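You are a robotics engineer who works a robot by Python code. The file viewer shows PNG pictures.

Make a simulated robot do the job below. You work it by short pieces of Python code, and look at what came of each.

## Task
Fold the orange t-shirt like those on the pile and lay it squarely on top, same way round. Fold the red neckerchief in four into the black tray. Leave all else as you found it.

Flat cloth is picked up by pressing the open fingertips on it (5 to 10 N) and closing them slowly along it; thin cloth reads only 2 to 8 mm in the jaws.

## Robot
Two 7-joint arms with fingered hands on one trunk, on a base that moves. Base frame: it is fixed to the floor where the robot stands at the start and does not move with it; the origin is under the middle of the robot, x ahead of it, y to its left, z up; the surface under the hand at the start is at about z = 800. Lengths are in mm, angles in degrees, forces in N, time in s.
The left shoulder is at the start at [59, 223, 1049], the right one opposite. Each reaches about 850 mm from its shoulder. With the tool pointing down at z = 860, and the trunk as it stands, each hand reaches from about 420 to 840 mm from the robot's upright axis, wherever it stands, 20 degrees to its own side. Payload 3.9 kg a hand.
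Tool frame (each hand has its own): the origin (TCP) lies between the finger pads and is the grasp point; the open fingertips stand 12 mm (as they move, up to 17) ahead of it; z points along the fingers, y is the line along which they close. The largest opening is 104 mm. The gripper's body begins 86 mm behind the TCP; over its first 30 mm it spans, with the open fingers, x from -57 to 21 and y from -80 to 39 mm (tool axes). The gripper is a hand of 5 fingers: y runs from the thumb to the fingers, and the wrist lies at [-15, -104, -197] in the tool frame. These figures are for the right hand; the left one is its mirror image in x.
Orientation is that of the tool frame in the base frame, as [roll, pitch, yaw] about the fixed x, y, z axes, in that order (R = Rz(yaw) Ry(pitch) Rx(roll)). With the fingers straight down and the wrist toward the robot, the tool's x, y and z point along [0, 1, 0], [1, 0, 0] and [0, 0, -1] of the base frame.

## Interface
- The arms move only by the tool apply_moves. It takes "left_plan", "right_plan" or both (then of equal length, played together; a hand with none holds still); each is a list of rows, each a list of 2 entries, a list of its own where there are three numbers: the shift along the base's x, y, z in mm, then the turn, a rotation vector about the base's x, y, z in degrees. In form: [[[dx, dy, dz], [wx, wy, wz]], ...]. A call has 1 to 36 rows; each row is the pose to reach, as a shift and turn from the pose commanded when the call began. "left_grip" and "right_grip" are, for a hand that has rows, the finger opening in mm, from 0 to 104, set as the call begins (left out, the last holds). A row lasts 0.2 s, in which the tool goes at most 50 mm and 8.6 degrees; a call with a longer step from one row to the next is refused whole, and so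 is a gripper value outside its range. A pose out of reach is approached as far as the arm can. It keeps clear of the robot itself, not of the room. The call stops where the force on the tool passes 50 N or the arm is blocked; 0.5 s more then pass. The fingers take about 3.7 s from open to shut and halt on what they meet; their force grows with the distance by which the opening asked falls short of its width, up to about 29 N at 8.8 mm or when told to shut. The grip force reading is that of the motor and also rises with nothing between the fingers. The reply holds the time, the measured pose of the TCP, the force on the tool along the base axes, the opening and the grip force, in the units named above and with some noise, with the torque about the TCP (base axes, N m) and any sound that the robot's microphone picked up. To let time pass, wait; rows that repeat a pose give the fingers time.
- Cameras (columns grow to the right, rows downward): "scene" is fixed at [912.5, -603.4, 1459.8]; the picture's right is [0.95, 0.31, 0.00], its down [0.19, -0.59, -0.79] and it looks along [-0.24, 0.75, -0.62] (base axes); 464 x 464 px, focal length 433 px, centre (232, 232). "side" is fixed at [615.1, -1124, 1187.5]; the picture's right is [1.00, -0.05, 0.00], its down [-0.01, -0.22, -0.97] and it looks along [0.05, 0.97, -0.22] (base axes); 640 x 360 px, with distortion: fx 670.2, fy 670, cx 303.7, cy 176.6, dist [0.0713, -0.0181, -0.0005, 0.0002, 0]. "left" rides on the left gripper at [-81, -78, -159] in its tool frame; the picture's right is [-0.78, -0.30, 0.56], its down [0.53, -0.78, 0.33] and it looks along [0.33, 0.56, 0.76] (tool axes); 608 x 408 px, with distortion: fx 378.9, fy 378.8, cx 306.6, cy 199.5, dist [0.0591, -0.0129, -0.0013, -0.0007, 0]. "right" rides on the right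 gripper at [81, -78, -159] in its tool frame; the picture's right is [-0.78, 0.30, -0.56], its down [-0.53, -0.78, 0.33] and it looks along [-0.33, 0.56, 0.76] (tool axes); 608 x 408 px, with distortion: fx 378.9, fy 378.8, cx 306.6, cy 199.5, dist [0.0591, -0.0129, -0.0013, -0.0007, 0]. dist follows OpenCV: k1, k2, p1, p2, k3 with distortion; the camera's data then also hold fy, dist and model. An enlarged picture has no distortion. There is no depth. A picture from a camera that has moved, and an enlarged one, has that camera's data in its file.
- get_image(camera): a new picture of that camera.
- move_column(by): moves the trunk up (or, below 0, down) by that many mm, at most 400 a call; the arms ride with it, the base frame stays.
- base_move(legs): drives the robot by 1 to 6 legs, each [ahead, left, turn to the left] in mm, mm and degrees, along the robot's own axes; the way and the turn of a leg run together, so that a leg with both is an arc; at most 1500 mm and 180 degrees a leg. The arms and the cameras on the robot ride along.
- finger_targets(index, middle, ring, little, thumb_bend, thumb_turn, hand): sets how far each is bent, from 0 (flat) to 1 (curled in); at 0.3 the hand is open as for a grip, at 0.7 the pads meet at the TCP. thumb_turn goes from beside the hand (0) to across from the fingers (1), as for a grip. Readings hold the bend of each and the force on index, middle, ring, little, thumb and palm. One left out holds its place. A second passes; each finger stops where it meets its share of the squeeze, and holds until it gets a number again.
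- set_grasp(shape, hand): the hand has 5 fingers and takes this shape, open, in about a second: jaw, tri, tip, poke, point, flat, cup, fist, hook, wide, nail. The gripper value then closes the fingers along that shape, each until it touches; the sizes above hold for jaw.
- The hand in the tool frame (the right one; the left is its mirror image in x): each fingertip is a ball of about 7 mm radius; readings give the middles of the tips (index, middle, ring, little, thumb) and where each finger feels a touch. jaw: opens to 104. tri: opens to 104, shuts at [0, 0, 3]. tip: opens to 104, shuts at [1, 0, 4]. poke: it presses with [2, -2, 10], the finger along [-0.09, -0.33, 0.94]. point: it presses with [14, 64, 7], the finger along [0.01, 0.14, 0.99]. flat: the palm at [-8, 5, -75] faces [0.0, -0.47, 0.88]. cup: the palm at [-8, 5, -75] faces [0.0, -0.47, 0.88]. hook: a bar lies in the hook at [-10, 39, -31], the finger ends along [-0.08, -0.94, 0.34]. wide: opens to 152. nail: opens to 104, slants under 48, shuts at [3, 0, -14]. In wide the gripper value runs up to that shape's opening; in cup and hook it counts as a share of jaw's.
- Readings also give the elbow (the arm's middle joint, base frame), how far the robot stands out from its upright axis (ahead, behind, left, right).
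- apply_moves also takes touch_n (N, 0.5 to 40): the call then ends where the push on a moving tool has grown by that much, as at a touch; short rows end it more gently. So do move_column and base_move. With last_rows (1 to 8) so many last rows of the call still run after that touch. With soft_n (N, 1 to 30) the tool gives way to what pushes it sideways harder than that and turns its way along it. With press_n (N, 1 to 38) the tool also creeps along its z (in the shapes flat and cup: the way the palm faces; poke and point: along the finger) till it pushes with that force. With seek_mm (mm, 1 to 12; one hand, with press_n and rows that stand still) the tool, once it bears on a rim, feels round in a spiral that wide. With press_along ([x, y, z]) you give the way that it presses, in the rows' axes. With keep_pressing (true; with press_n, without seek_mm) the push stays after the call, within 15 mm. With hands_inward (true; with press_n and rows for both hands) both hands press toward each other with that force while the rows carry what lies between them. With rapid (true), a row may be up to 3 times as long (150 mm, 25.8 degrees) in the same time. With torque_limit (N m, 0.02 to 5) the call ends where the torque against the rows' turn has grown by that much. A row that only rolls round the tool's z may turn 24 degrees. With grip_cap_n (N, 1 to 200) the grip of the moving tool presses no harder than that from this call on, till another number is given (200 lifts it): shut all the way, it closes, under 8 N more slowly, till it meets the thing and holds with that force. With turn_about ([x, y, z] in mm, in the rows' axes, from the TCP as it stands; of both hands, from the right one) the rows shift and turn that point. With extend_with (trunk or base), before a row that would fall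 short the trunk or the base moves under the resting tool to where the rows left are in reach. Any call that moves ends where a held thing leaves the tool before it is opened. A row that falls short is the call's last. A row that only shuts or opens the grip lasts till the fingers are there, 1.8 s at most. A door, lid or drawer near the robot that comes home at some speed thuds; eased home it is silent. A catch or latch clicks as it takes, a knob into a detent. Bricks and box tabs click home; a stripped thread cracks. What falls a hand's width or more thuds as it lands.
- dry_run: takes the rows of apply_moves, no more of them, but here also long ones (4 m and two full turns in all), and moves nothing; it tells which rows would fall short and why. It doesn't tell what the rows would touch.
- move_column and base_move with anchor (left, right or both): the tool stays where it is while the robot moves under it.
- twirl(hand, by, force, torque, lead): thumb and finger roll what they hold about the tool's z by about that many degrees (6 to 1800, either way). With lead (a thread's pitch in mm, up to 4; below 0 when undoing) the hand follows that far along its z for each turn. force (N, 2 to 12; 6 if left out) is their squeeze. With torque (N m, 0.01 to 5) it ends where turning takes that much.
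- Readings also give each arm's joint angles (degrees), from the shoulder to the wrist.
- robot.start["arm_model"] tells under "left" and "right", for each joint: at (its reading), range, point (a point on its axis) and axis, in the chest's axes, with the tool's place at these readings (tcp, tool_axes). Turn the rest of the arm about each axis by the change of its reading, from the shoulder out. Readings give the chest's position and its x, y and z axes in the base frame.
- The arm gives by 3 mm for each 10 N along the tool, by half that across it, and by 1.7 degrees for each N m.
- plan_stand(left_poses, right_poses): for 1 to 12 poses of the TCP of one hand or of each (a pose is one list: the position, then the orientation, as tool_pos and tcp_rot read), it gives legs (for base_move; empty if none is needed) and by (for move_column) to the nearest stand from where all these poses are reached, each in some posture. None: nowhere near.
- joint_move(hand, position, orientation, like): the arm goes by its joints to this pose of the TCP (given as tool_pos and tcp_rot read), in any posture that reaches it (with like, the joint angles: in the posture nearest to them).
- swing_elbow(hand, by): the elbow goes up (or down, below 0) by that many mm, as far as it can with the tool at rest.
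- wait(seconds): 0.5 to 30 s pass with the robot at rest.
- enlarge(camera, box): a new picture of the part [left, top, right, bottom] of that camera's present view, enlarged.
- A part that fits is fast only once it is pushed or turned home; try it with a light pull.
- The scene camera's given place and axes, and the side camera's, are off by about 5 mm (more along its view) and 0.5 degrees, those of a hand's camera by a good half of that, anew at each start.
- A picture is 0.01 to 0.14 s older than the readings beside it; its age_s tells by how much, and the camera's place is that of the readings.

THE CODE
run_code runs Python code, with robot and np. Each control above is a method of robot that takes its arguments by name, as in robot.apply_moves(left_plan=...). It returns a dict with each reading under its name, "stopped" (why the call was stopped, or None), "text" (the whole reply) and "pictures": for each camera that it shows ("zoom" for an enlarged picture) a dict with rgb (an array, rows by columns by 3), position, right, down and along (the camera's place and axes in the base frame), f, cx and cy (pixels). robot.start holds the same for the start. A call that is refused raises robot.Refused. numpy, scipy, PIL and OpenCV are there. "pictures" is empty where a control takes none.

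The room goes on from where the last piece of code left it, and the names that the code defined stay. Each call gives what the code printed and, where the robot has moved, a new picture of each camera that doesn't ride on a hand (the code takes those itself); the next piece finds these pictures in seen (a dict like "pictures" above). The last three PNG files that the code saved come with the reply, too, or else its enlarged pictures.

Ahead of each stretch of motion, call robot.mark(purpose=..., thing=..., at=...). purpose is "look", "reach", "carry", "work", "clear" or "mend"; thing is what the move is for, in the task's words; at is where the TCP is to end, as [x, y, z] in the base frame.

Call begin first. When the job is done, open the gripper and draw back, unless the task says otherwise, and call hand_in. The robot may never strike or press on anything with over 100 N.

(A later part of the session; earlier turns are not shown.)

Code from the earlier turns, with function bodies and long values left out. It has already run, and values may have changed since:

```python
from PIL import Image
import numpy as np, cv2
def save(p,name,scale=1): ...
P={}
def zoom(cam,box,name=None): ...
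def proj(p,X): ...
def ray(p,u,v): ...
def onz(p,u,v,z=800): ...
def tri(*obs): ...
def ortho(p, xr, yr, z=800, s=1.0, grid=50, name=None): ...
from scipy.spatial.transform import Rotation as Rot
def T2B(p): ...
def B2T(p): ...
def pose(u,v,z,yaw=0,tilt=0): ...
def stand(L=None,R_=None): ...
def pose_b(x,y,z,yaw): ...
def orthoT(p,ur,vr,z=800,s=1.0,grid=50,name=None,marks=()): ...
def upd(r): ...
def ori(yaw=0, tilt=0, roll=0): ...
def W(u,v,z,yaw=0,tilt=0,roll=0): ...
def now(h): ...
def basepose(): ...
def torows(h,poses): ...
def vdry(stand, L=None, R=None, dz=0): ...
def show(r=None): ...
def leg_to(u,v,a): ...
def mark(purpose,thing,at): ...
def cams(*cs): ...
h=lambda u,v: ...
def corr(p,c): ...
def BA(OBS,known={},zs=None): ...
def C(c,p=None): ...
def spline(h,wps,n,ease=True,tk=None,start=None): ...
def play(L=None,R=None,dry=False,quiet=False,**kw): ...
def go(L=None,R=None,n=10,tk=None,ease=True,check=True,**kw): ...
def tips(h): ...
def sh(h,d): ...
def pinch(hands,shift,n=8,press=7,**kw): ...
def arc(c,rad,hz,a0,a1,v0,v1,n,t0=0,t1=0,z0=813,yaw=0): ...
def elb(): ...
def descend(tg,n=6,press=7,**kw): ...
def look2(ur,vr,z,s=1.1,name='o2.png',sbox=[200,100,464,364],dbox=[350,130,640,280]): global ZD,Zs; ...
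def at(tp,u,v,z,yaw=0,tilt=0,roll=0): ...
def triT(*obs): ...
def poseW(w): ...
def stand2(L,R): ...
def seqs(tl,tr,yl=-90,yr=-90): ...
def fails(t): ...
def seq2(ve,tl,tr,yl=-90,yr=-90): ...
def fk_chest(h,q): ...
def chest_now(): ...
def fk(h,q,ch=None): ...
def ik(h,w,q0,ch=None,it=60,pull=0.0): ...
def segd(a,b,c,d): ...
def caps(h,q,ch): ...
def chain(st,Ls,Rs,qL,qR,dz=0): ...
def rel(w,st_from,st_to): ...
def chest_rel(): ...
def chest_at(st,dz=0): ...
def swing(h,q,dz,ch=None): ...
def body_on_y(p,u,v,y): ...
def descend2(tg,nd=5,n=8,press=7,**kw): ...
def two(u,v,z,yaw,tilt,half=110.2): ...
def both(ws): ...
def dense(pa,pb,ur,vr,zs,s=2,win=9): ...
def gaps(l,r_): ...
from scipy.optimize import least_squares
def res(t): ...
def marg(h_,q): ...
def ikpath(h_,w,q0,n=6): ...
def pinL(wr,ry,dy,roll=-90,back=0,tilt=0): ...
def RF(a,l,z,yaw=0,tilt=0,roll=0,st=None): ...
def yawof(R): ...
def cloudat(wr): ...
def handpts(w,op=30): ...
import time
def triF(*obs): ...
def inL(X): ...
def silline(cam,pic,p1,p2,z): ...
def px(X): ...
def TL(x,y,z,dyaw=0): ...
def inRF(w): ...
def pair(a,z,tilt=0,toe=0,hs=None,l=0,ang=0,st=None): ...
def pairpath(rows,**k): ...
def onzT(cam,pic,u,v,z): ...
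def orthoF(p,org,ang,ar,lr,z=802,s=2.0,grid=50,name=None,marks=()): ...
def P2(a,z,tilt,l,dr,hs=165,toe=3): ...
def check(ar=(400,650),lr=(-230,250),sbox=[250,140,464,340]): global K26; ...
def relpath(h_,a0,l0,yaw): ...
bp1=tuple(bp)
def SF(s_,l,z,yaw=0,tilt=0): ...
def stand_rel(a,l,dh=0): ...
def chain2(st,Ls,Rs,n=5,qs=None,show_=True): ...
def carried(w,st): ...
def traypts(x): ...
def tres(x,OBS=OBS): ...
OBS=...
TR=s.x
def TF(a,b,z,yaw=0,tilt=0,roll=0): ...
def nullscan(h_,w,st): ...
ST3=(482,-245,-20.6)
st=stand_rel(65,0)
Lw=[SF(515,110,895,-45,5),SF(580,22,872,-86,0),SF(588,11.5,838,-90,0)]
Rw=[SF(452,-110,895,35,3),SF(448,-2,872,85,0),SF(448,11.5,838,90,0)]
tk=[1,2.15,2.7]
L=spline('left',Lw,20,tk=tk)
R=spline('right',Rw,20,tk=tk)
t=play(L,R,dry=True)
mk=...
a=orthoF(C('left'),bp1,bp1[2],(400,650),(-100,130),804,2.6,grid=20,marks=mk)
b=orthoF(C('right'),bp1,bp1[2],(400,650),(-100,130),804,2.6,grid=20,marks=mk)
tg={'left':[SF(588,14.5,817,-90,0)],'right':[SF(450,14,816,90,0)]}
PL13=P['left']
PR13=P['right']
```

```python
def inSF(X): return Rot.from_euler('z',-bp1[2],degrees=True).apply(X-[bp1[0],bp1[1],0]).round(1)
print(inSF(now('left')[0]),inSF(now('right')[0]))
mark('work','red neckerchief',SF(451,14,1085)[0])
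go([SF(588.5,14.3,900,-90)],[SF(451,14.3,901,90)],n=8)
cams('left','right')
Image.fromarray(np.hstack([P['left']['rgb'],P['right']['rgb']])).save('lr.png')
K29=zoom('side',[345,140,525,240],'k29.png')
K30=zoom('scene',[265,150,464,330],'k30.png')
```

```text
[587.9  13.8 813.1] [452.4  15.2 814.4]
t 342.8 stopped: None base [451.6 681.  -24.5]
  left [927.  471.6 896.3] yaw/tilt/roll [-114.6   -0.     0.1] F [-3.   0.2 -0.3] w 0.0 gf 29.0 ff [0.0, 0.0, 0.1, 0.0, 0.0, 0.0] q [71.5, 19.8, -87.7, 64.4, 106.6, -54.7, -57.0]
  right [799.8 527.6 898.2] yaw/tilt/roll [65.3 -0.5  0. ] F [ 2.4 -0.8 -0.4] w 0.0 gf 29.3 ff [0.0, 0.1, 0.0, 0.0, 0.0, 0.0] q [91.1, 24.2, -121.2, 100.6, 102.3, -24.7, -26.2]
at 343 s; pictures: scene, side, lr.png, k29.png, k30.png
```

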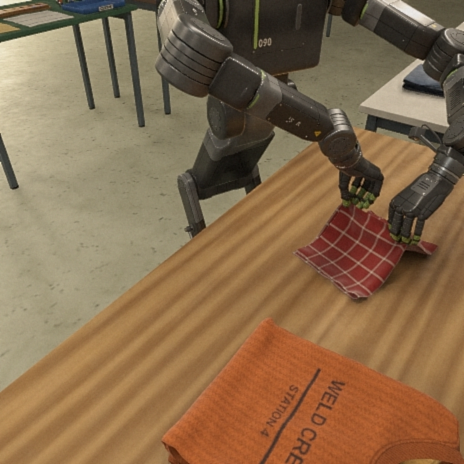

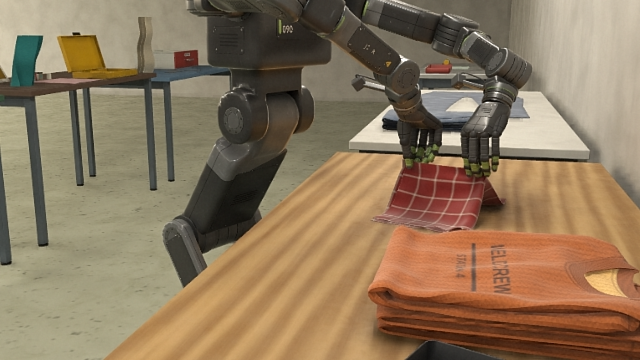

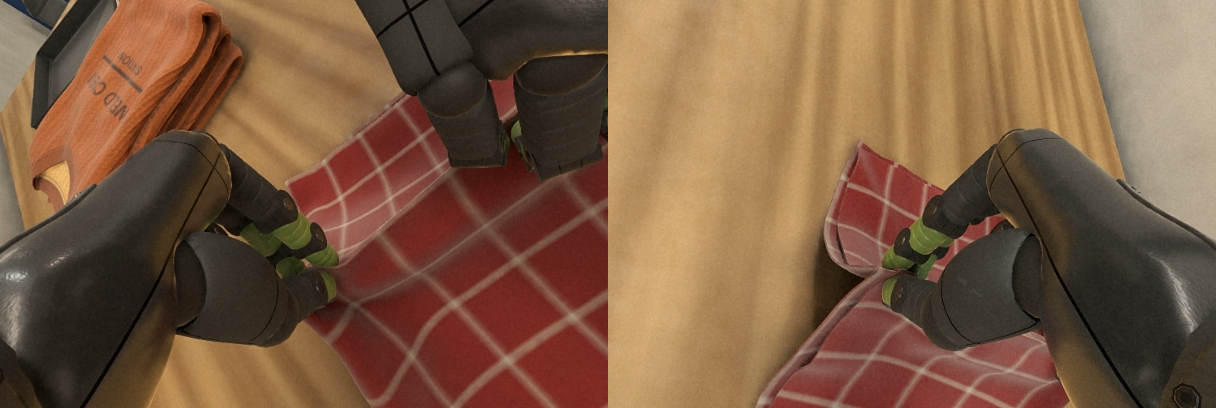

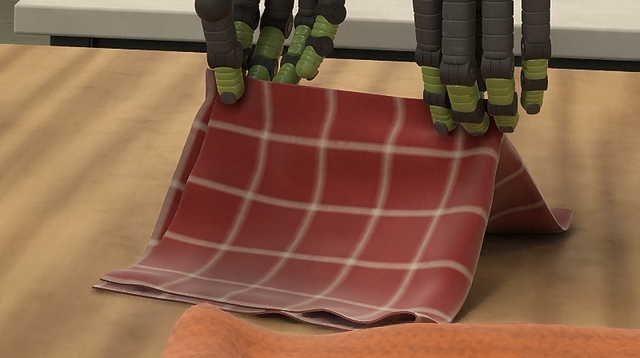

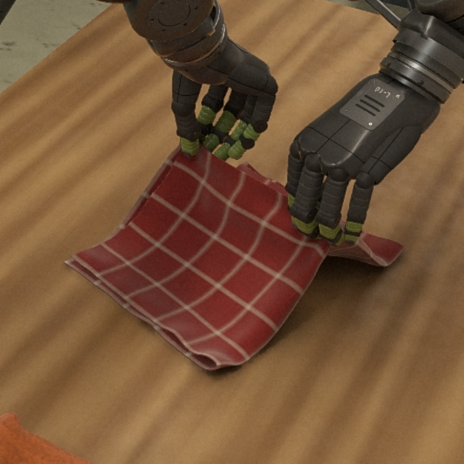

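```python
A_FAR,A_NEAR=61,-74.5
def inST(w,st):
    Q=Rot.from_euler('z',-st[2],degrees=True);return Q.apply(w[0]-[st[0],st[1],0]).round(1)
print(inST(TF(A_FAR,90,1080),ST3),inST(TF(A_NEAR,90,1080),ST3),inRF(now('left')),inRF(now('right')))
def back_from(w,st):
    b=basepose();Q=Rot.from_euler('z',b[2]-st[2],degrees=True)
    return (Q.apply(w[0]-[st[0],st[1],0])+[b[0],b[1],0],Q*w[1])
Lw=[SF(588,25,1005,-90),back_from(TF(A_FAR,80,1082,-90),ST3)]
Rw=[SF(452.3,25,1006,90),back_from(TF(A_NEAR,80,1083,90),ST3)]
tk=[1,2.3]
L=spline('left',Lw,18,tk=tk);R=spline('right',Rw,18,tk=tk)
print([round(np.linalg.norm(l[0]-r_[0]),1) for l,r_ in zip(L,R)])
t=play(L,R,dry=True);print(t,gaps(L,R))
chain2(basepose(),[now('left')]+Lw,[now('right')]+Rw)
```

```text
[ 540.3  166.2 1080. ] [ 404.8  166.4 1080. ] [519.   7. 896.] [380.   5. 898.]
[np.float64(139.0), np.float64(138.9), np.float64(138.7), np.float64(138.4), np.float64(138.0), np.float64(137.4), np.float64(136.6), np.float64(135.8), np.float64(135.1), np.float64(134.6), np.float64(134.5), np.float64(134.5), np.float64(134.6), np.float64(134.9), np.float64(135.1), np.float64(135.3), np.float64(135.4), np.float64(135.5)]
every row is in reach [49, 49, 49, 48, 48, 47, 46, 46, 45, 44, 44, 45, 45, 45, 45, 45, 45, 46]
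  L [ 81  24 -85  72 109 -62 -50] 0 R [ 101   26 -114  105  111  -34  -24] 0 gap 46 min|q6| [56. 27.]
  L [ 87  37 -80  68 117 -77 -61] 0 R [ 105    4 -105   84  119  -43  -20] 0 gap 46 min|q6| [65. 35.]
at 343 s; pictures: scene, side
```

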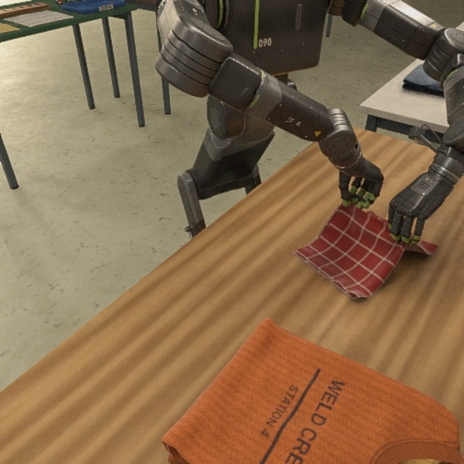

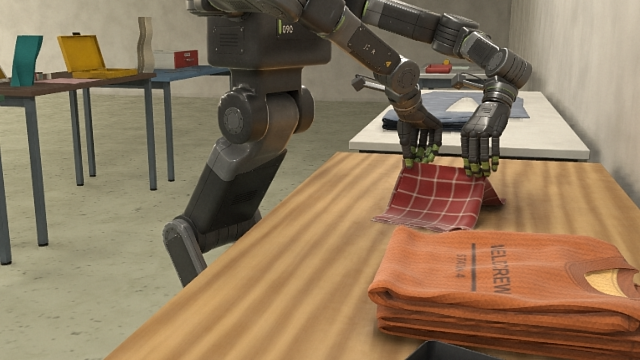

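```python
assert 'every row' in t
mark('carry','red neckerchief folded in four',Rw[-1][0])
play(L,R)
time.sleep(2.5)
cams('left','right');PL14=P['left'];PR14=P['right']
Image.fromarray(np.hstack([P['left']['rgb'],P['right']['rgb']])).save('lr.png')
K31=zoom('side',[385,50,535,190],'k31.png')
K32=zoom('scene',[345,55,464,215],'k32.png')
```

```text
t 347.6 stopped: None base [451.6 681.  -24.5]
  left [1008.5  597.6 1082.4] yaw/tilt/roll [-114.6   -0.     0.1] F [-1.  -0.1 -0.7] w 0.0 gf 28.6 ff [0.0, 0.0, 0.0, 0.0, 0.0, 0.0] q [87.7, 37.1, -81.4, 69.0, 117.2, -76.6, -60.6]
  right [ 884.6  654.8 1082.2] yaw/tilt/roll [65.2  0.2  0.3] F [ 1.  -0.4 -0.1] w 0.0 gf 29.1 ff [0.1, 0.0, 0.0, 0.0, 0.0, 0.0] q [105.0, 4.5, -105.3, 85.0, 118.6, -41.9, -19.7]
at 349 s; pictures: scene, side, lr.png, k31.png, k32.png
```

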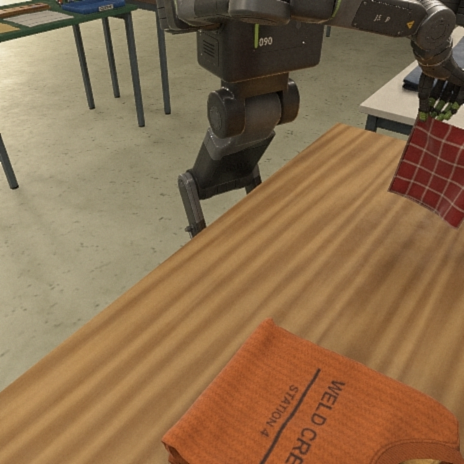

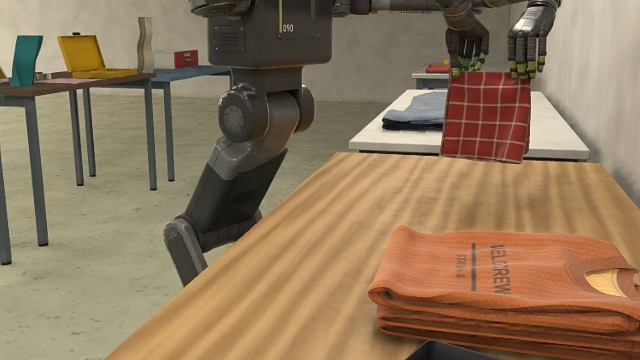

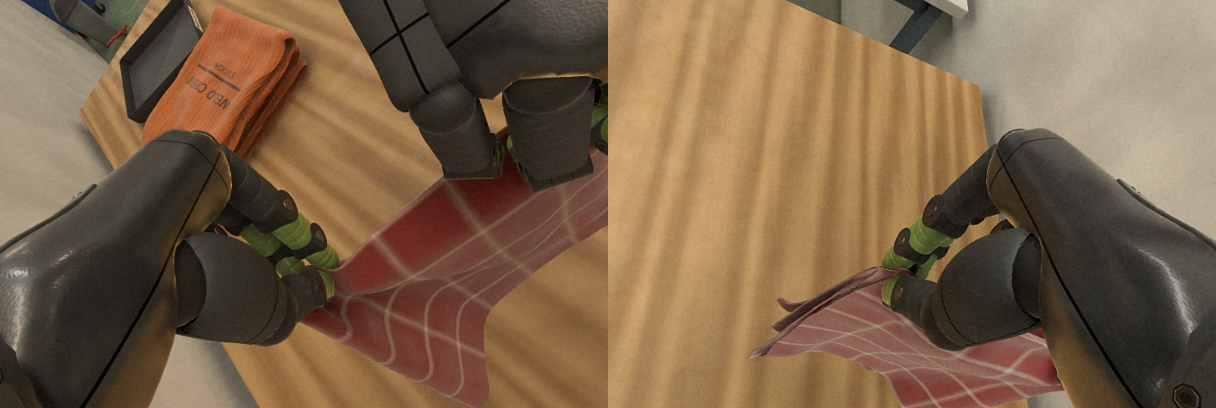

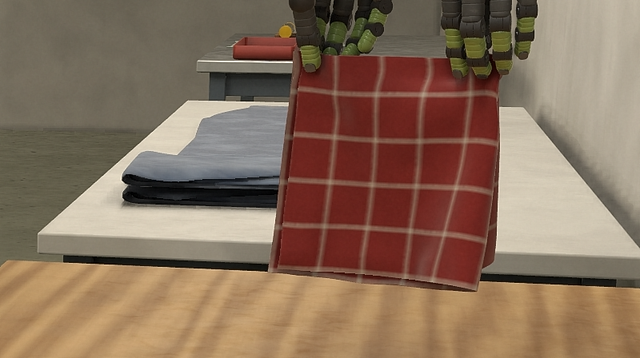

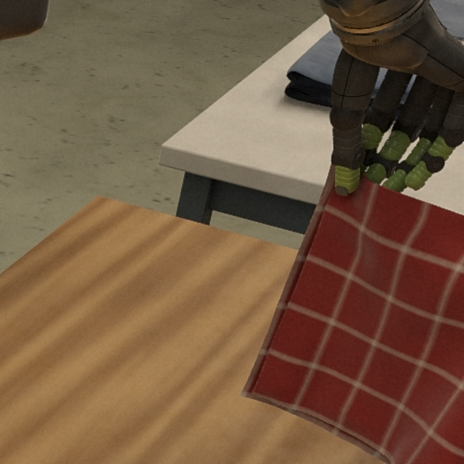

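```python
K33=zoom('scene',[400,170,464,240],'k33.png')
K34=zoom('side',[490,120,550,175],'k34.png')
mid=(now('left')[0]+now('right')[0])/2
def rel(X): return Rot.from_euler('z',-bp1[2],degrees=True).apply(X-mid).round()
X,e=triF(('side',K31,268,271),('scene',K32,242,394),('right',PR14,142,357));print('R near',rel(X),e)
X,e=triF(('side',K31,477,291),('scene',seen['scene'],457,228));print('R far',rel(X),e)
X,e=triF(('side',K31,494,263),('left',PL14,488,407));print('L far',rel(X),e)
print('L near',rel(onzT('right',PR14,171,298,903)),rel(onzT('right',PR14,165,327,900)))
print('L bottom',[rel(onzT('left',PL14,*p,902)).tolist() for p in ((488,407),(486,330),(510,290),(550,258),(607,222))])
```

```text
R near [ -85.  -43. -187.] [2.1 0.4 1.8]
R far [  95.  -25. -186.] [0.3 0.3]
L far [  65.   79. -182.] [4. 4.]
L near [ -87.    5. -179.] [ -79.  -17. -182.]
L bottom [[61.0, 78.0, -180.0], [34.0, 32.0, -180.0], [3.0, 13.0, -180.0], [-33.0, 4.0, -180.0], [-77.0, -2.0, -180.0]]
at 349 s; pictures: k33.png, k34.png
```

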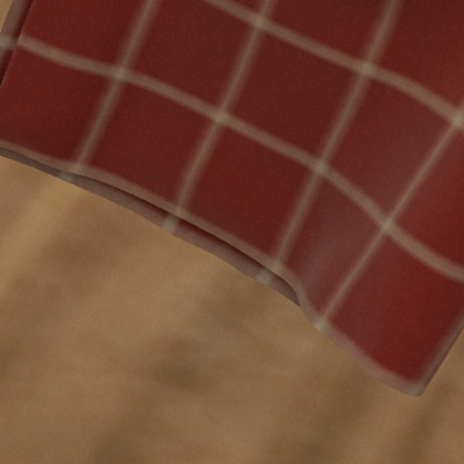

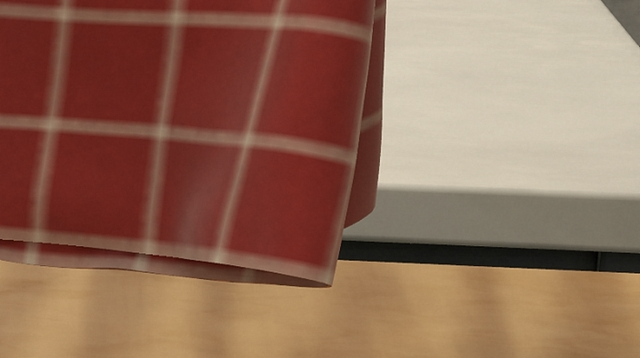

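```python
ST3=(482,-205,-20.6)
def tpair(b,z,tl=0,tr=0,af=None,an=None): return TF(af or A_FAR,b,z,-90,tl),TF(an or A_NEAR,b,z,90,tr)
rows=[(150,1025),(110,992),(55,962),(0,918),(-48,862),(-74,824)]
Ls=[tpair(*r_)[0] for r_ in rows];Rs=[tpair(*r_)[1] for r_ in rows]
t=vdry(ST3,Ls,Rs);print(t)
chain2(ST3,[carried(now('left'),ST3)]+Ls,[carried(now('right'),ST3)]+Rs)
assert 'every row' in t
mark('carry','red neckerchief to the black tray',carried(now('right'),ST3)[0])
r=upd(robot.base_move(legs=[leg_to(*ST3)]));show()
time.sleep(3)
cams('left','right');PL15=P['left'];PR15=P['right']
save(PL15,'l.png',2);save(PR15,'r.png',2)
```

```text
every row is in reach
  L [ 82  37 -82  62 117 -76 -70] 0 R [  98   -3 -108   75  117  -40  -24] 0 gap 46 min|q6| [76. 40.]
  L [ 79  33 -83  62 116 -71 -68] 0 R [  95    3 -110   81  115  -36  -25] 0 gap 46 min|q6| [71. 36.]
  L [ 77  27 -85  60 114 -66 -66] 0 R [  93   12 -113   87  113  -33  -28] 0 gap 46 min|q6| [66. 33.]
  L [ 74  18 -86  54 112 -61 -65] 0 R [  89   19 -115   90  111  -31  -34] 0 gap 46 min|q6| [61. 31.]
  L [ 69   8 -86  41 111 -57 -71] 0 R [  82   25 -115   88  111  -30  -44] 0 gap 45 min|q6| [57. 30.]
  L [ 66  -2 -85  25 113 -57 -79] 0 R [  76   27 -114   85  112  -29  -52] 0 gap 45 min|q6| [57. 29.]
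t 354.3 stopped: None base [ 475.3 -207.6  -21. ]
  left [1039.6 -250.8 1082. ] yaw/tilt/roll [-110.7   -0.     0.1] F [-0.8 -0.7 -0.4] w 0.0 gf 29.0 ff [0.1, 0.1, 0.0, 0.0, 0.0, 0.0] q [87.7, 37.1, -81.4, 69.0, 117.2, -76.6, -60.6]
  right [ 912.2 -202.7 1082.3] yaw/tilt/roll [69.1  0.3  0.3] F [ 0.8 -0.4 -0.7] w 0.0 gf 29.3 ff [0.0, 0.0, 0.0, 0.0, 0.0, 0.0] q [105.0, 4.5, -105.3, 85.0, 118.7, -41.9, -19.7]
at 355 s; pictures: scene, side, l.png, r.png
```

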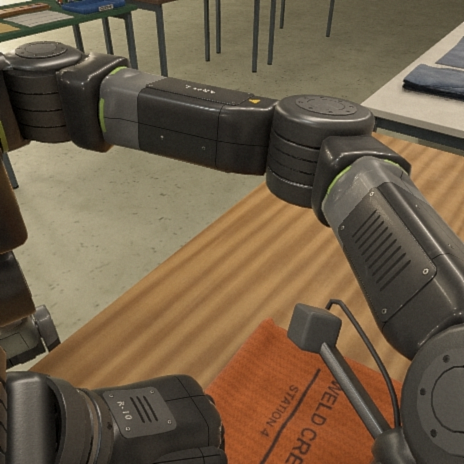

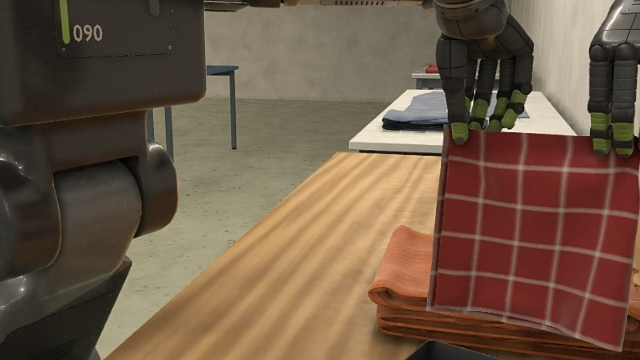

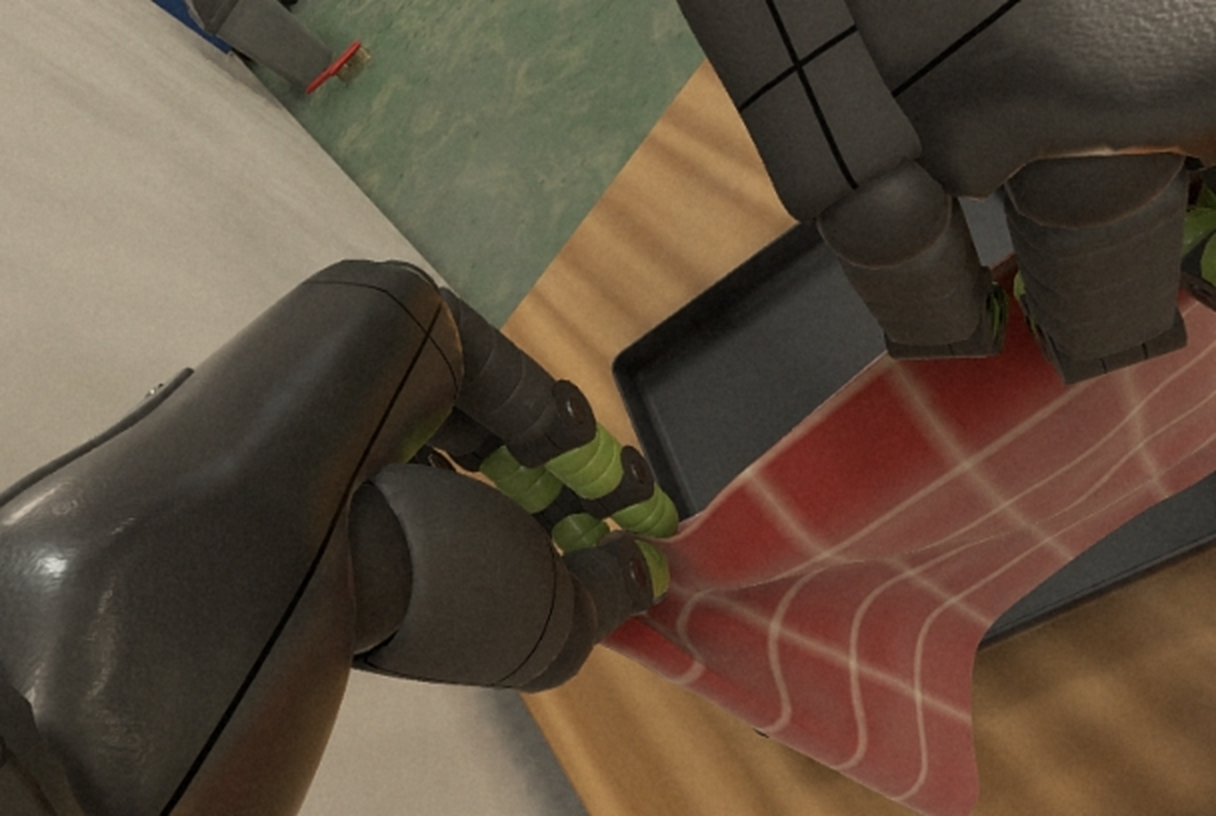

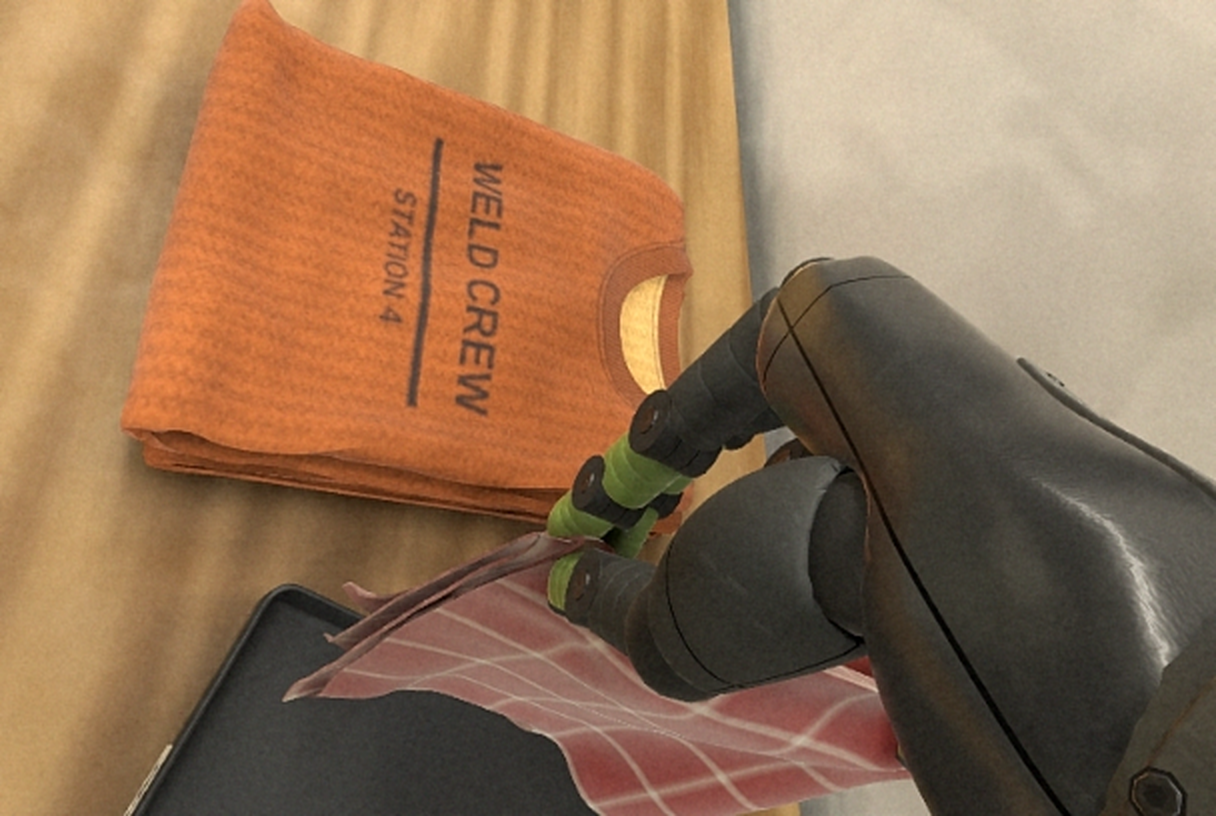

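```python
OBS2=OBS+[('left',PL15,('fr','nr'),h(640,337)),('left',PL15,('fr','nr'),h(795,226)),('left',PL15,('fr','fl'),h(620,395)),('left',PL15,('fr','fl'),h(648,470)),
 ('left',PL15,('fl','nl'),h(1000,640)),('left',PL15,('fl','nl'),h(1210,545)),('right',PR15,('nl','nr'),h(255,607)),('right',PR15,('nl','nr'),h(140,810)),('right',PR15,('nl','fl'),h(310,589)),('right',PR15,('nl','fl'),h(352,610))]
s=least_squares(lambda x:tres(x,OBS2),TR);print(s.x.round(1),s.fun.round());TR=s.x
def inTF(X): return Rot.from_euler('z',-TR[2],degrees=True).apply(X-[TR[0],TR[1],0]).round(1)
print(inTF(now('left')[0]),inTF(now('right')[0]))
a=orthoF(C('left',PL15),TR,TR[2],(-160,160),(-160,200),835,1.7,grid=25);b=orthoF(C('right',PR15),TR,TR[2],(-160,160),(-160,200),835,1.7,grid=25)
Image.fromarray(np.hstack([a,b])).save('o.png')
print(ori(-90,0,10).apply([0,0,1]).round(2), (Rot.from_euler('y',-8,degrees=True)*ori(-90)).apply([0,0,1]).round(2))
```

```text
[ 960.2 -345.   -20.8  264.4  265.   834.2] [-4. -1.  2. -5. -1.  1.  1. -0. -1.  1. -0.  2.  1. -1.  4.  4. -1.  2.  1. -1.  2.  2.  2.  1. -3. -3.  2.  3.  3.  2.  4.  0. -2. -2.]
[  40.7  116.3 1082. ] [ -95.5  116.  1082.3]
[ 0.17 -0.   -0.98] [ 0.14 -0.   -0.99]
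at 355 s; pictures: o.png
```

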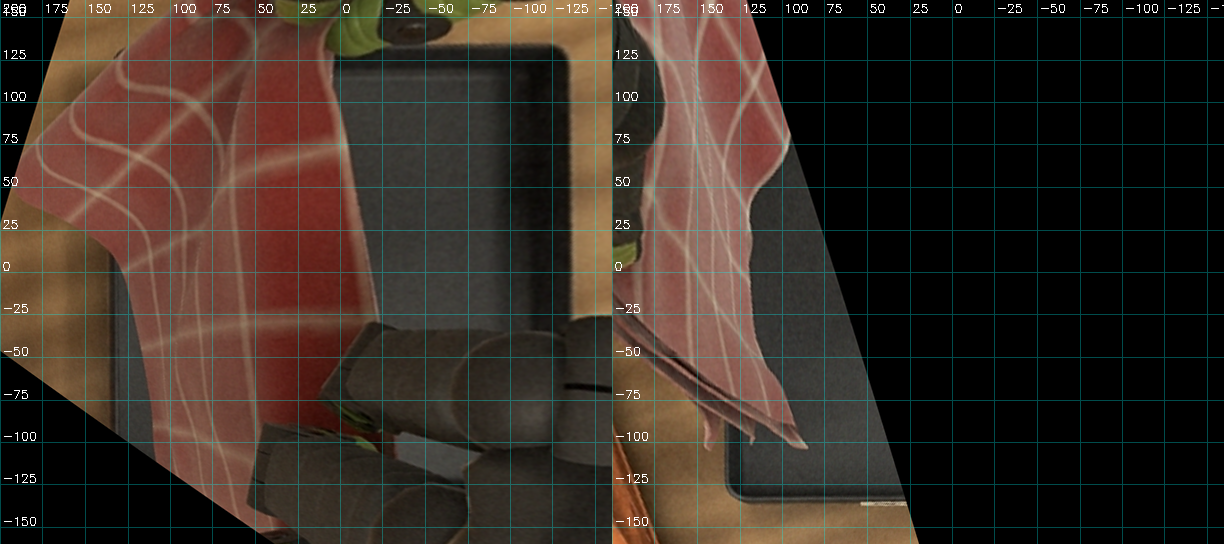

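```python
A_FAR,A_NEAR=61,-74.5
def tp(b,z,rl=0,tl=0,tr=0,da=0): return TF(A_FAR+da,b,z,-90,tl,rl),TF(A_NEAR+da,b,z,90,tr,0)
rows=[(146,1030,0,0,0,-4),(112,993,0,0,0,0),(55,961,2,0,2,0),(0,918,5,0,5,0),(-48,864,8,0,8,0),(-75,826,10,0,10,0)]
Lw=[tp(*r_)[0] for r_ in rows];Rw=[tp(*r_)[1] for r_ in rows]
tk=np.cumsum([65,50,65,70,72,55])
L=spline('left',Lw,30,tk=tk);R=spline('right',Rw,30,tk=tk)
print([inTF(w[0]).round().tolist() for w in L[::2]])
t=play(L,R,dry=True);print(t,min(gaps(L,R)))
chain2(basepose(),[now('left')]+Lw,[now('right')]+Rw)
```

```text
[[42.0, 122.0, 1078.0], [48.0, 134.0, 1066.0], [54.0, 143.0, 1049.0], [57.0, 146.0, 1030.0], [59.0, 132.0, 1008.0], [61.0, 106.0, 988.0], [61.0, 77.0, 973.0], [61.0, 48.0, 956.0], [61.0, 21.0, 936.0], [61.0, -3.0, 915.0], [61.0, -24.0, 893.0], [61.0, -42.0, 871.0], [61.0, -56.0, 853.0], [61.0, -66.0, 840.0], [61.0, -73.0, 830.0]]
every row is in reach 32
  L [ 83  36 -82  60 117 -76 -70] 0 R [  98   -2 -107   75  117  -40  -24] 0 gap 46 min|q6| [76. 40.]
  L [ 80  32 -83  59 116 -72 -70] 0 R [  95    3 -110   79  115  -37  -26] 0 gap 46 min|q6| [72. 37.]
  L [ 77  27 -84  60 113 -64 -67] 0 R [  92   13 -111   86  113  -33  -31] 0 gap 43 min|q6| [64. 33.]
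  L [ 74  20 -86  58 109 -56 -65] 0 R [  85   22 -111   89  114  -30  -41] 0 gap 38 min|q6| [56. 30.]
  L [ 69  13 -88  52 106 -49 -67] 0 R [  74   29 -106   86  117  -31  -57] 0 gap 34 min|q6| [49. 30.]
  L [ 65   7 -88  45 105 -45 -71] 0 R [  66   32 -101   82  121  -32  -69] 0 gap 32 min|q6| [45. 31.]
at 355 s; pictures: scene, side
```

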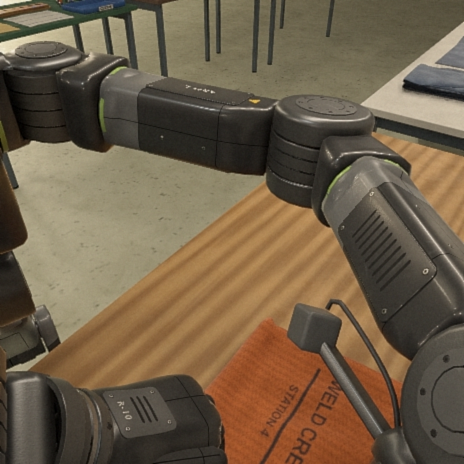

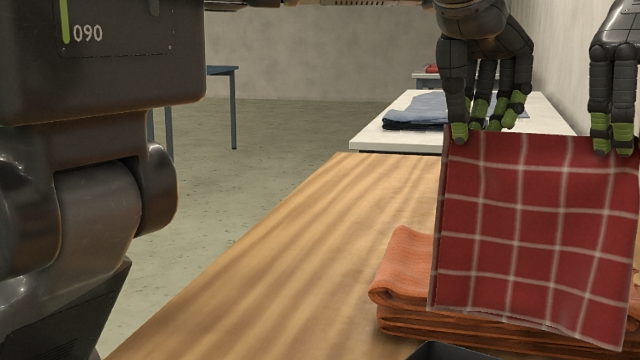

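```python
rows=[(144,1030,0,0,0,-4),(112,995,0,0,0,0),(60,966,2,0,2,0),(15,934,4,0,4,0)]
Lw=[tp(*r_)[0] for r_ in rows];Rw=[tp(*r_)[1] for r_ in rows]
tk=np.cumsum([65,50,60,55])
L=spline('left',Lw,18,tk=tk);R=spline('right',Rw,18,tk=tk)
t=play(L,R,dry=True);print(t);assert 'every row' in t
mark('carry','red neckerchief into the black tray',TF(A_NEAR,-75,826)[0])
play(L,R)
cams('left','right');PL16=P['left'];PR16=P['right']
save(PL16,'l.png',2);save(PR16,'r.png',2)
K35=zoom('side',[400,220,640,360],'k35.png')
```

```text
every row is in reach
t 359.6 stopped: None base [ 475.3 -207.6  -21. ]
  left [1021.9 -352.8  934. ] yaw/tilt/roll [-110.8   -0.     3.7] F [-0.8 -0.5 -0.3] w 0.0 gf 29.3 ff [0.0, 0.1, 0.0, 0.0, 0.1, 0.1] q [74.9, 22.7, -85.4, 60.2, 109.6, -58.7, -64.5]
  right [ 895.5 -304.5  934. ] yaw/tilt/roll [69.   3.9 -0.2] F [ 0.5 -0.2 -0.2] w 0.0 gf 28.9 ff [0.0, 0.1, 0.0, 0.0, 0.0, 0.1] q [85.6, 20.4, -108.4, 89.8, 108.5, -32.7, -34.3]
at 360 s; pictures: scene, side, l.png, r.png, k35.png
```

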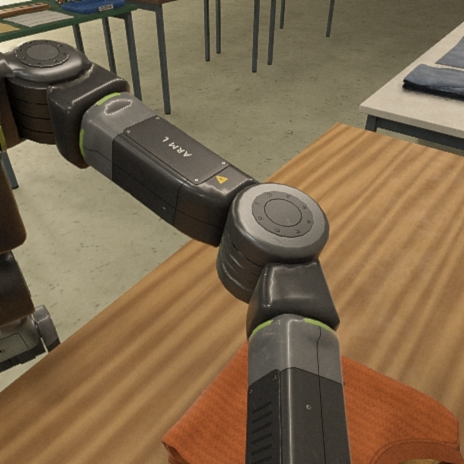

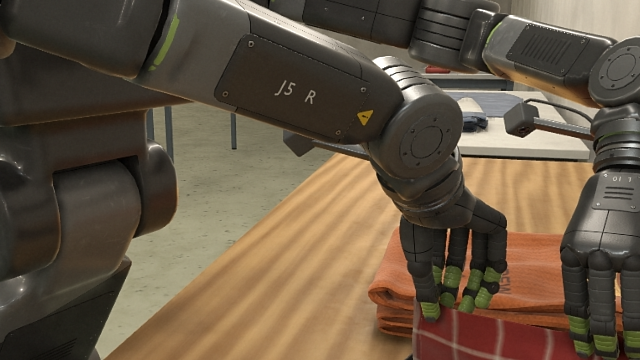

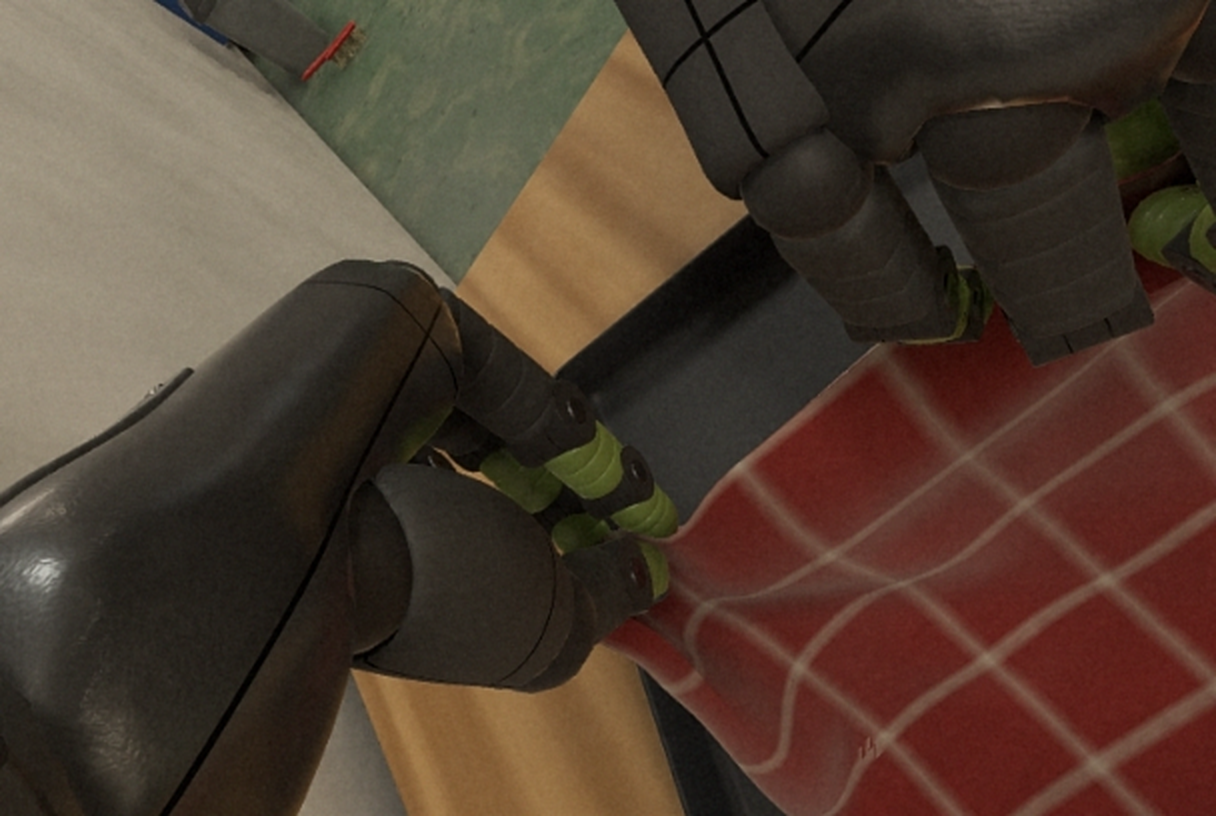

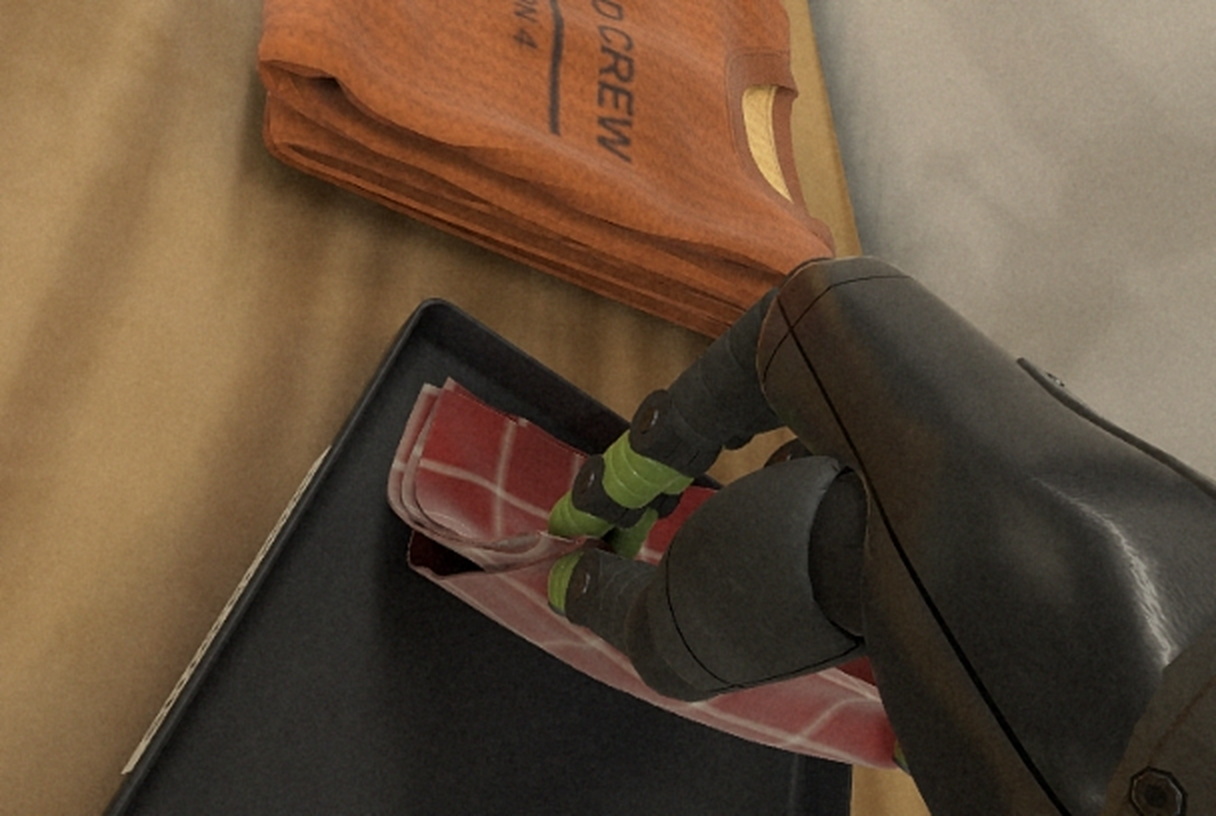

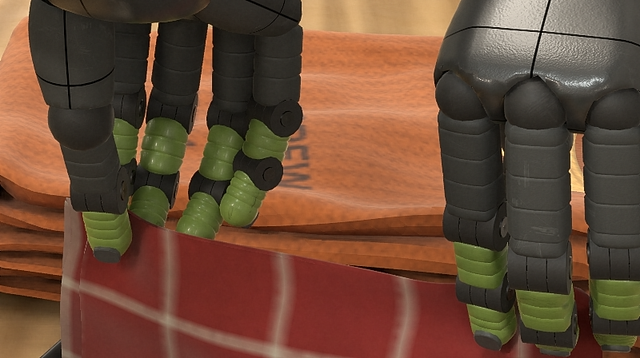

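```python
KR16=zoom('right',[170,175,310,305],'kr16.png')
for n_,p in (('top corner',(450,378)),('2nd corner',(425,385)),('bulge',(408,563)),('bulge2',(415,530)),('sil mid',(650,690)),('sil far',(895,770)),('near edge',(388,490))):
    print(n_,[inTF(onzT('right',PR16,*h(*p),z)).round().tolist() for z in (806,815,830)])
```

```text
top corner [[-104.0, 120.0, 806.0], [-106.0, 114.0, 815.0], [-109.0, 103.0, 830.0]]
2nd corner [[-112.0, 110.0, 806.0], [-114.0, 104.0, 815.0], [-116.0, 94.0, 830.0]]
bulge [[-86.0, 37.0, 806.0], [-88.0, 33.0, 815.0], [-92.0, 27.0, 830.0]]
bulge2 [[-89.0, 50.0, 806.0], [-91.0, 46.0, 815.0], [-94.0, 39.0, 830.0]]
sil mid [[37.0, 37.0, 806.0], [31.0, 34.0, 815.0], [20.0, 28.0, 830.0]]
sil far [[198.0, 62.0, 806.0], [187.0, 58.0, 815.0], [168.0, 51.0, 830.0]]
near edge [[-105.0, 59.0, 806.0], [-107.0, 55.0, 815.0], [-110.0, 48.0, 830.0]]
at 360 s; pictures: kr16.png
```

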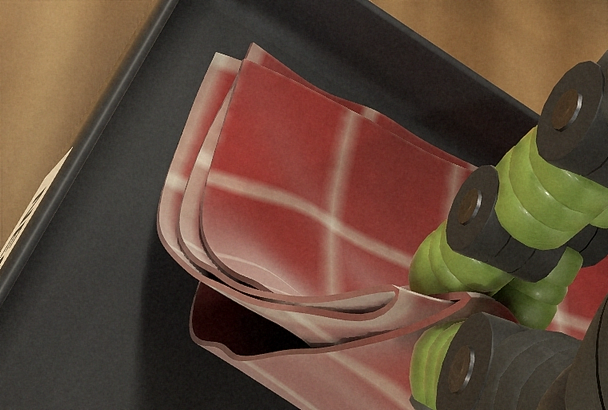

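```python
rows=[(-25,897,6,0,7,1),(-58,856,8,0,9,2),(-80,827,9,0,10,2)]
Lw=[tp(*r_)[0] for r_ in rows];Rw=[tp(*r_)[1] for r_ in rows]
tk=np.cumsum([55,52,42])
L=spline('left',Lw,12,tk=tk);R=spline('right',Rw,12,tk=tk)
t=play(L,R,dry=True);print(t);assert 'every row' in t
play(L,R)
print(inTF(now('left')[0]),inTF(now('right')[0]))
print([inTF(x).round().tolist() for h_ in ('left','right') for x in tips(h_)])
cams('left','right');PL17=P['left'];PR17=P['right']
save(PL17,'l.png',2);save(PR17,'r.png',2)
```

```text
every row is in reach
t 362.6 stopped: None base [ 475.3 -207.6  -21. ]
  left [ 990.4 -443.   826.7] yaw/tilt/roll [-110.9   -0.1    9.3] F [-1.2  0.1 -0.2] w 0.0 gf 29.4 ff [0.1, 0.0, 0.0, 0.0, 0.0, 0.0] q [64.8, 5.7, -85.7, 42.9, 103.3, -46.3, -71.1]
  right [ 863.8 -395.1  826.8] yaw/tilt/roll [69.2 10.2  0.3] F [1.  0.4 0.1] w 0.0 gf 29.2 ff [0.0, 0.1, 0.1, 0.0, 0.1, 0.1] q [64.3, 33.0, -97.9, 81.8, 118.7, -34.9, -68.6]
[ 63.1 -80.8 826.7] [-72.3 -81.1 826.8]
[[58.0, -85.0, 822.0], [75.0, -83.0, 825.0], [90.0, -81.0, 831.0], [104.0, -83.0, 845.0], [65.0, -74.0, 824.0], [-79.0, -80.0, 823.0], [-66.0, -76.0, 822.0], [-46.0, -81.0, 827.0], [-30.0, -81.0, 838.0], [-72.0, -92.0, 822.0]]
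at 363 s; pictures: scene, side, l.png, r.png
```

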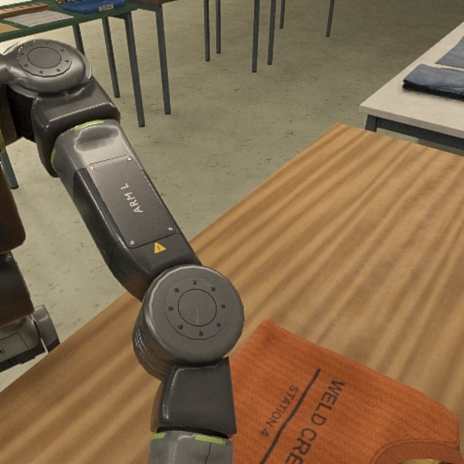

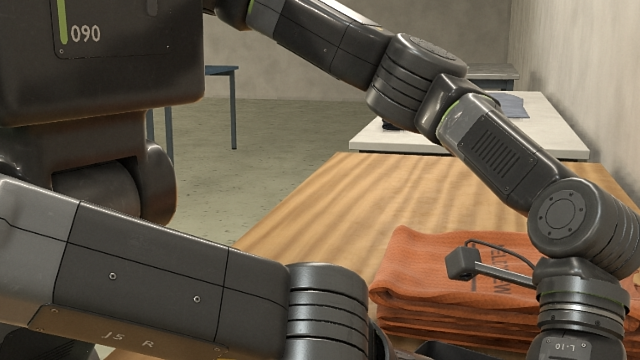

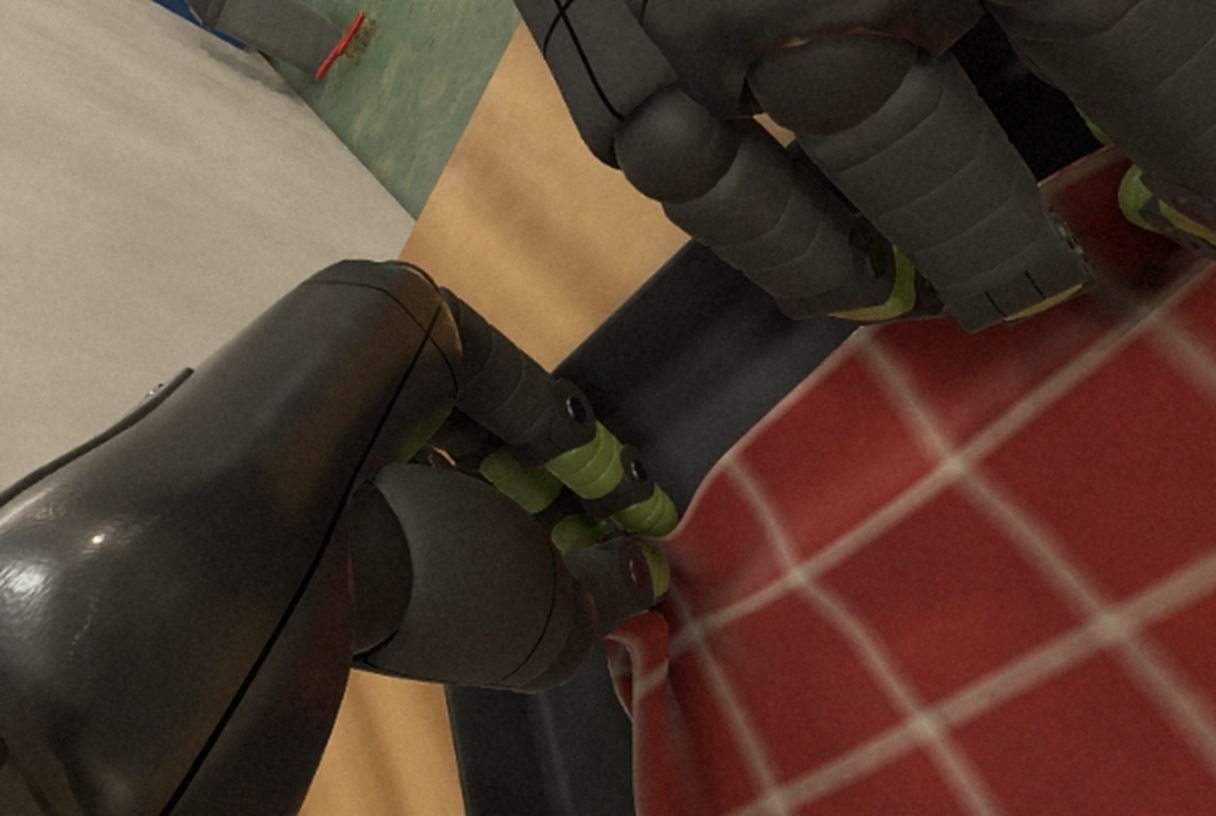

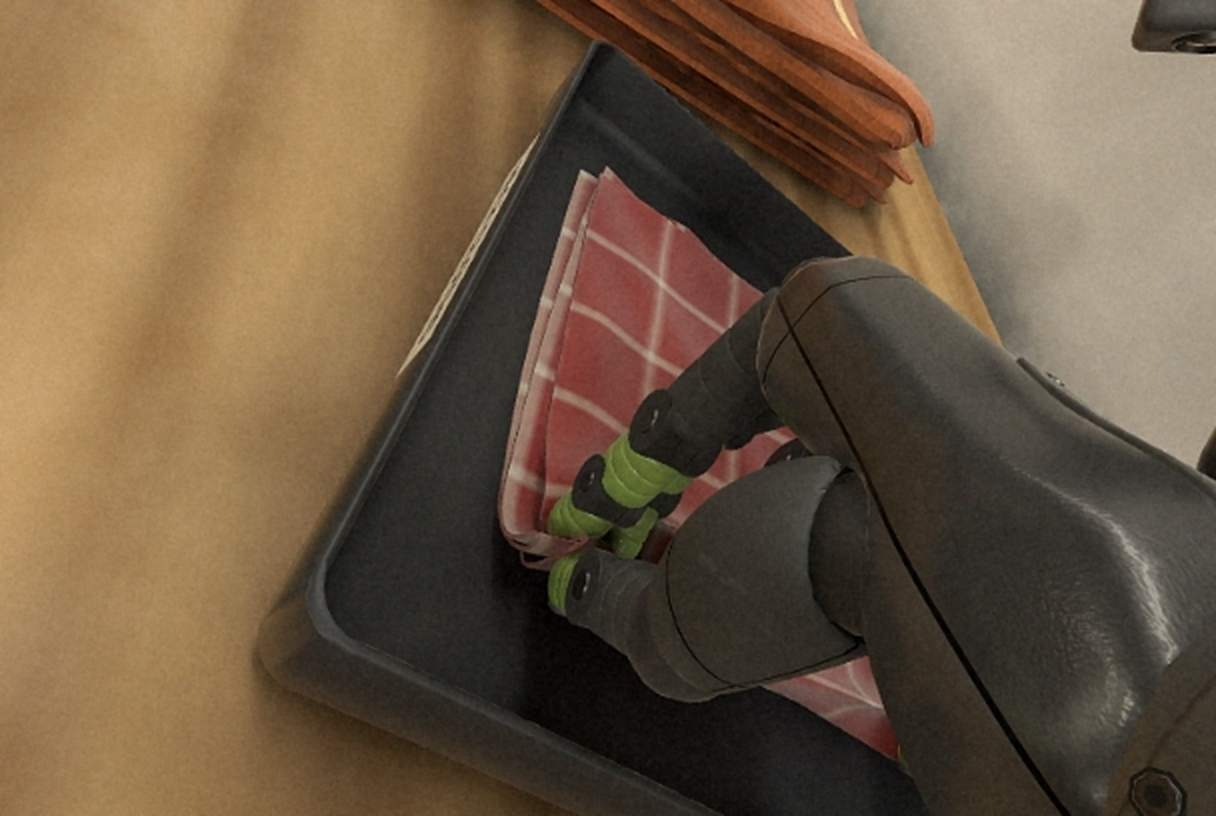

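```python
KL17=zoom('left',[260,270,420,408],'kl17.png')
a=orthoF(C('left',PL17),TR,TR[2],(-150,150),(-150,150),812,2,grid=25);b=orthoF(C('right',PR17),TR,TR[2],(-150,150),(-150,150),810,2,grid=25)
Image.fromarray(np.hstack([a,b])).save('o.png')
```

```text
at 363 s; pictures: kl17.png, o.png
```

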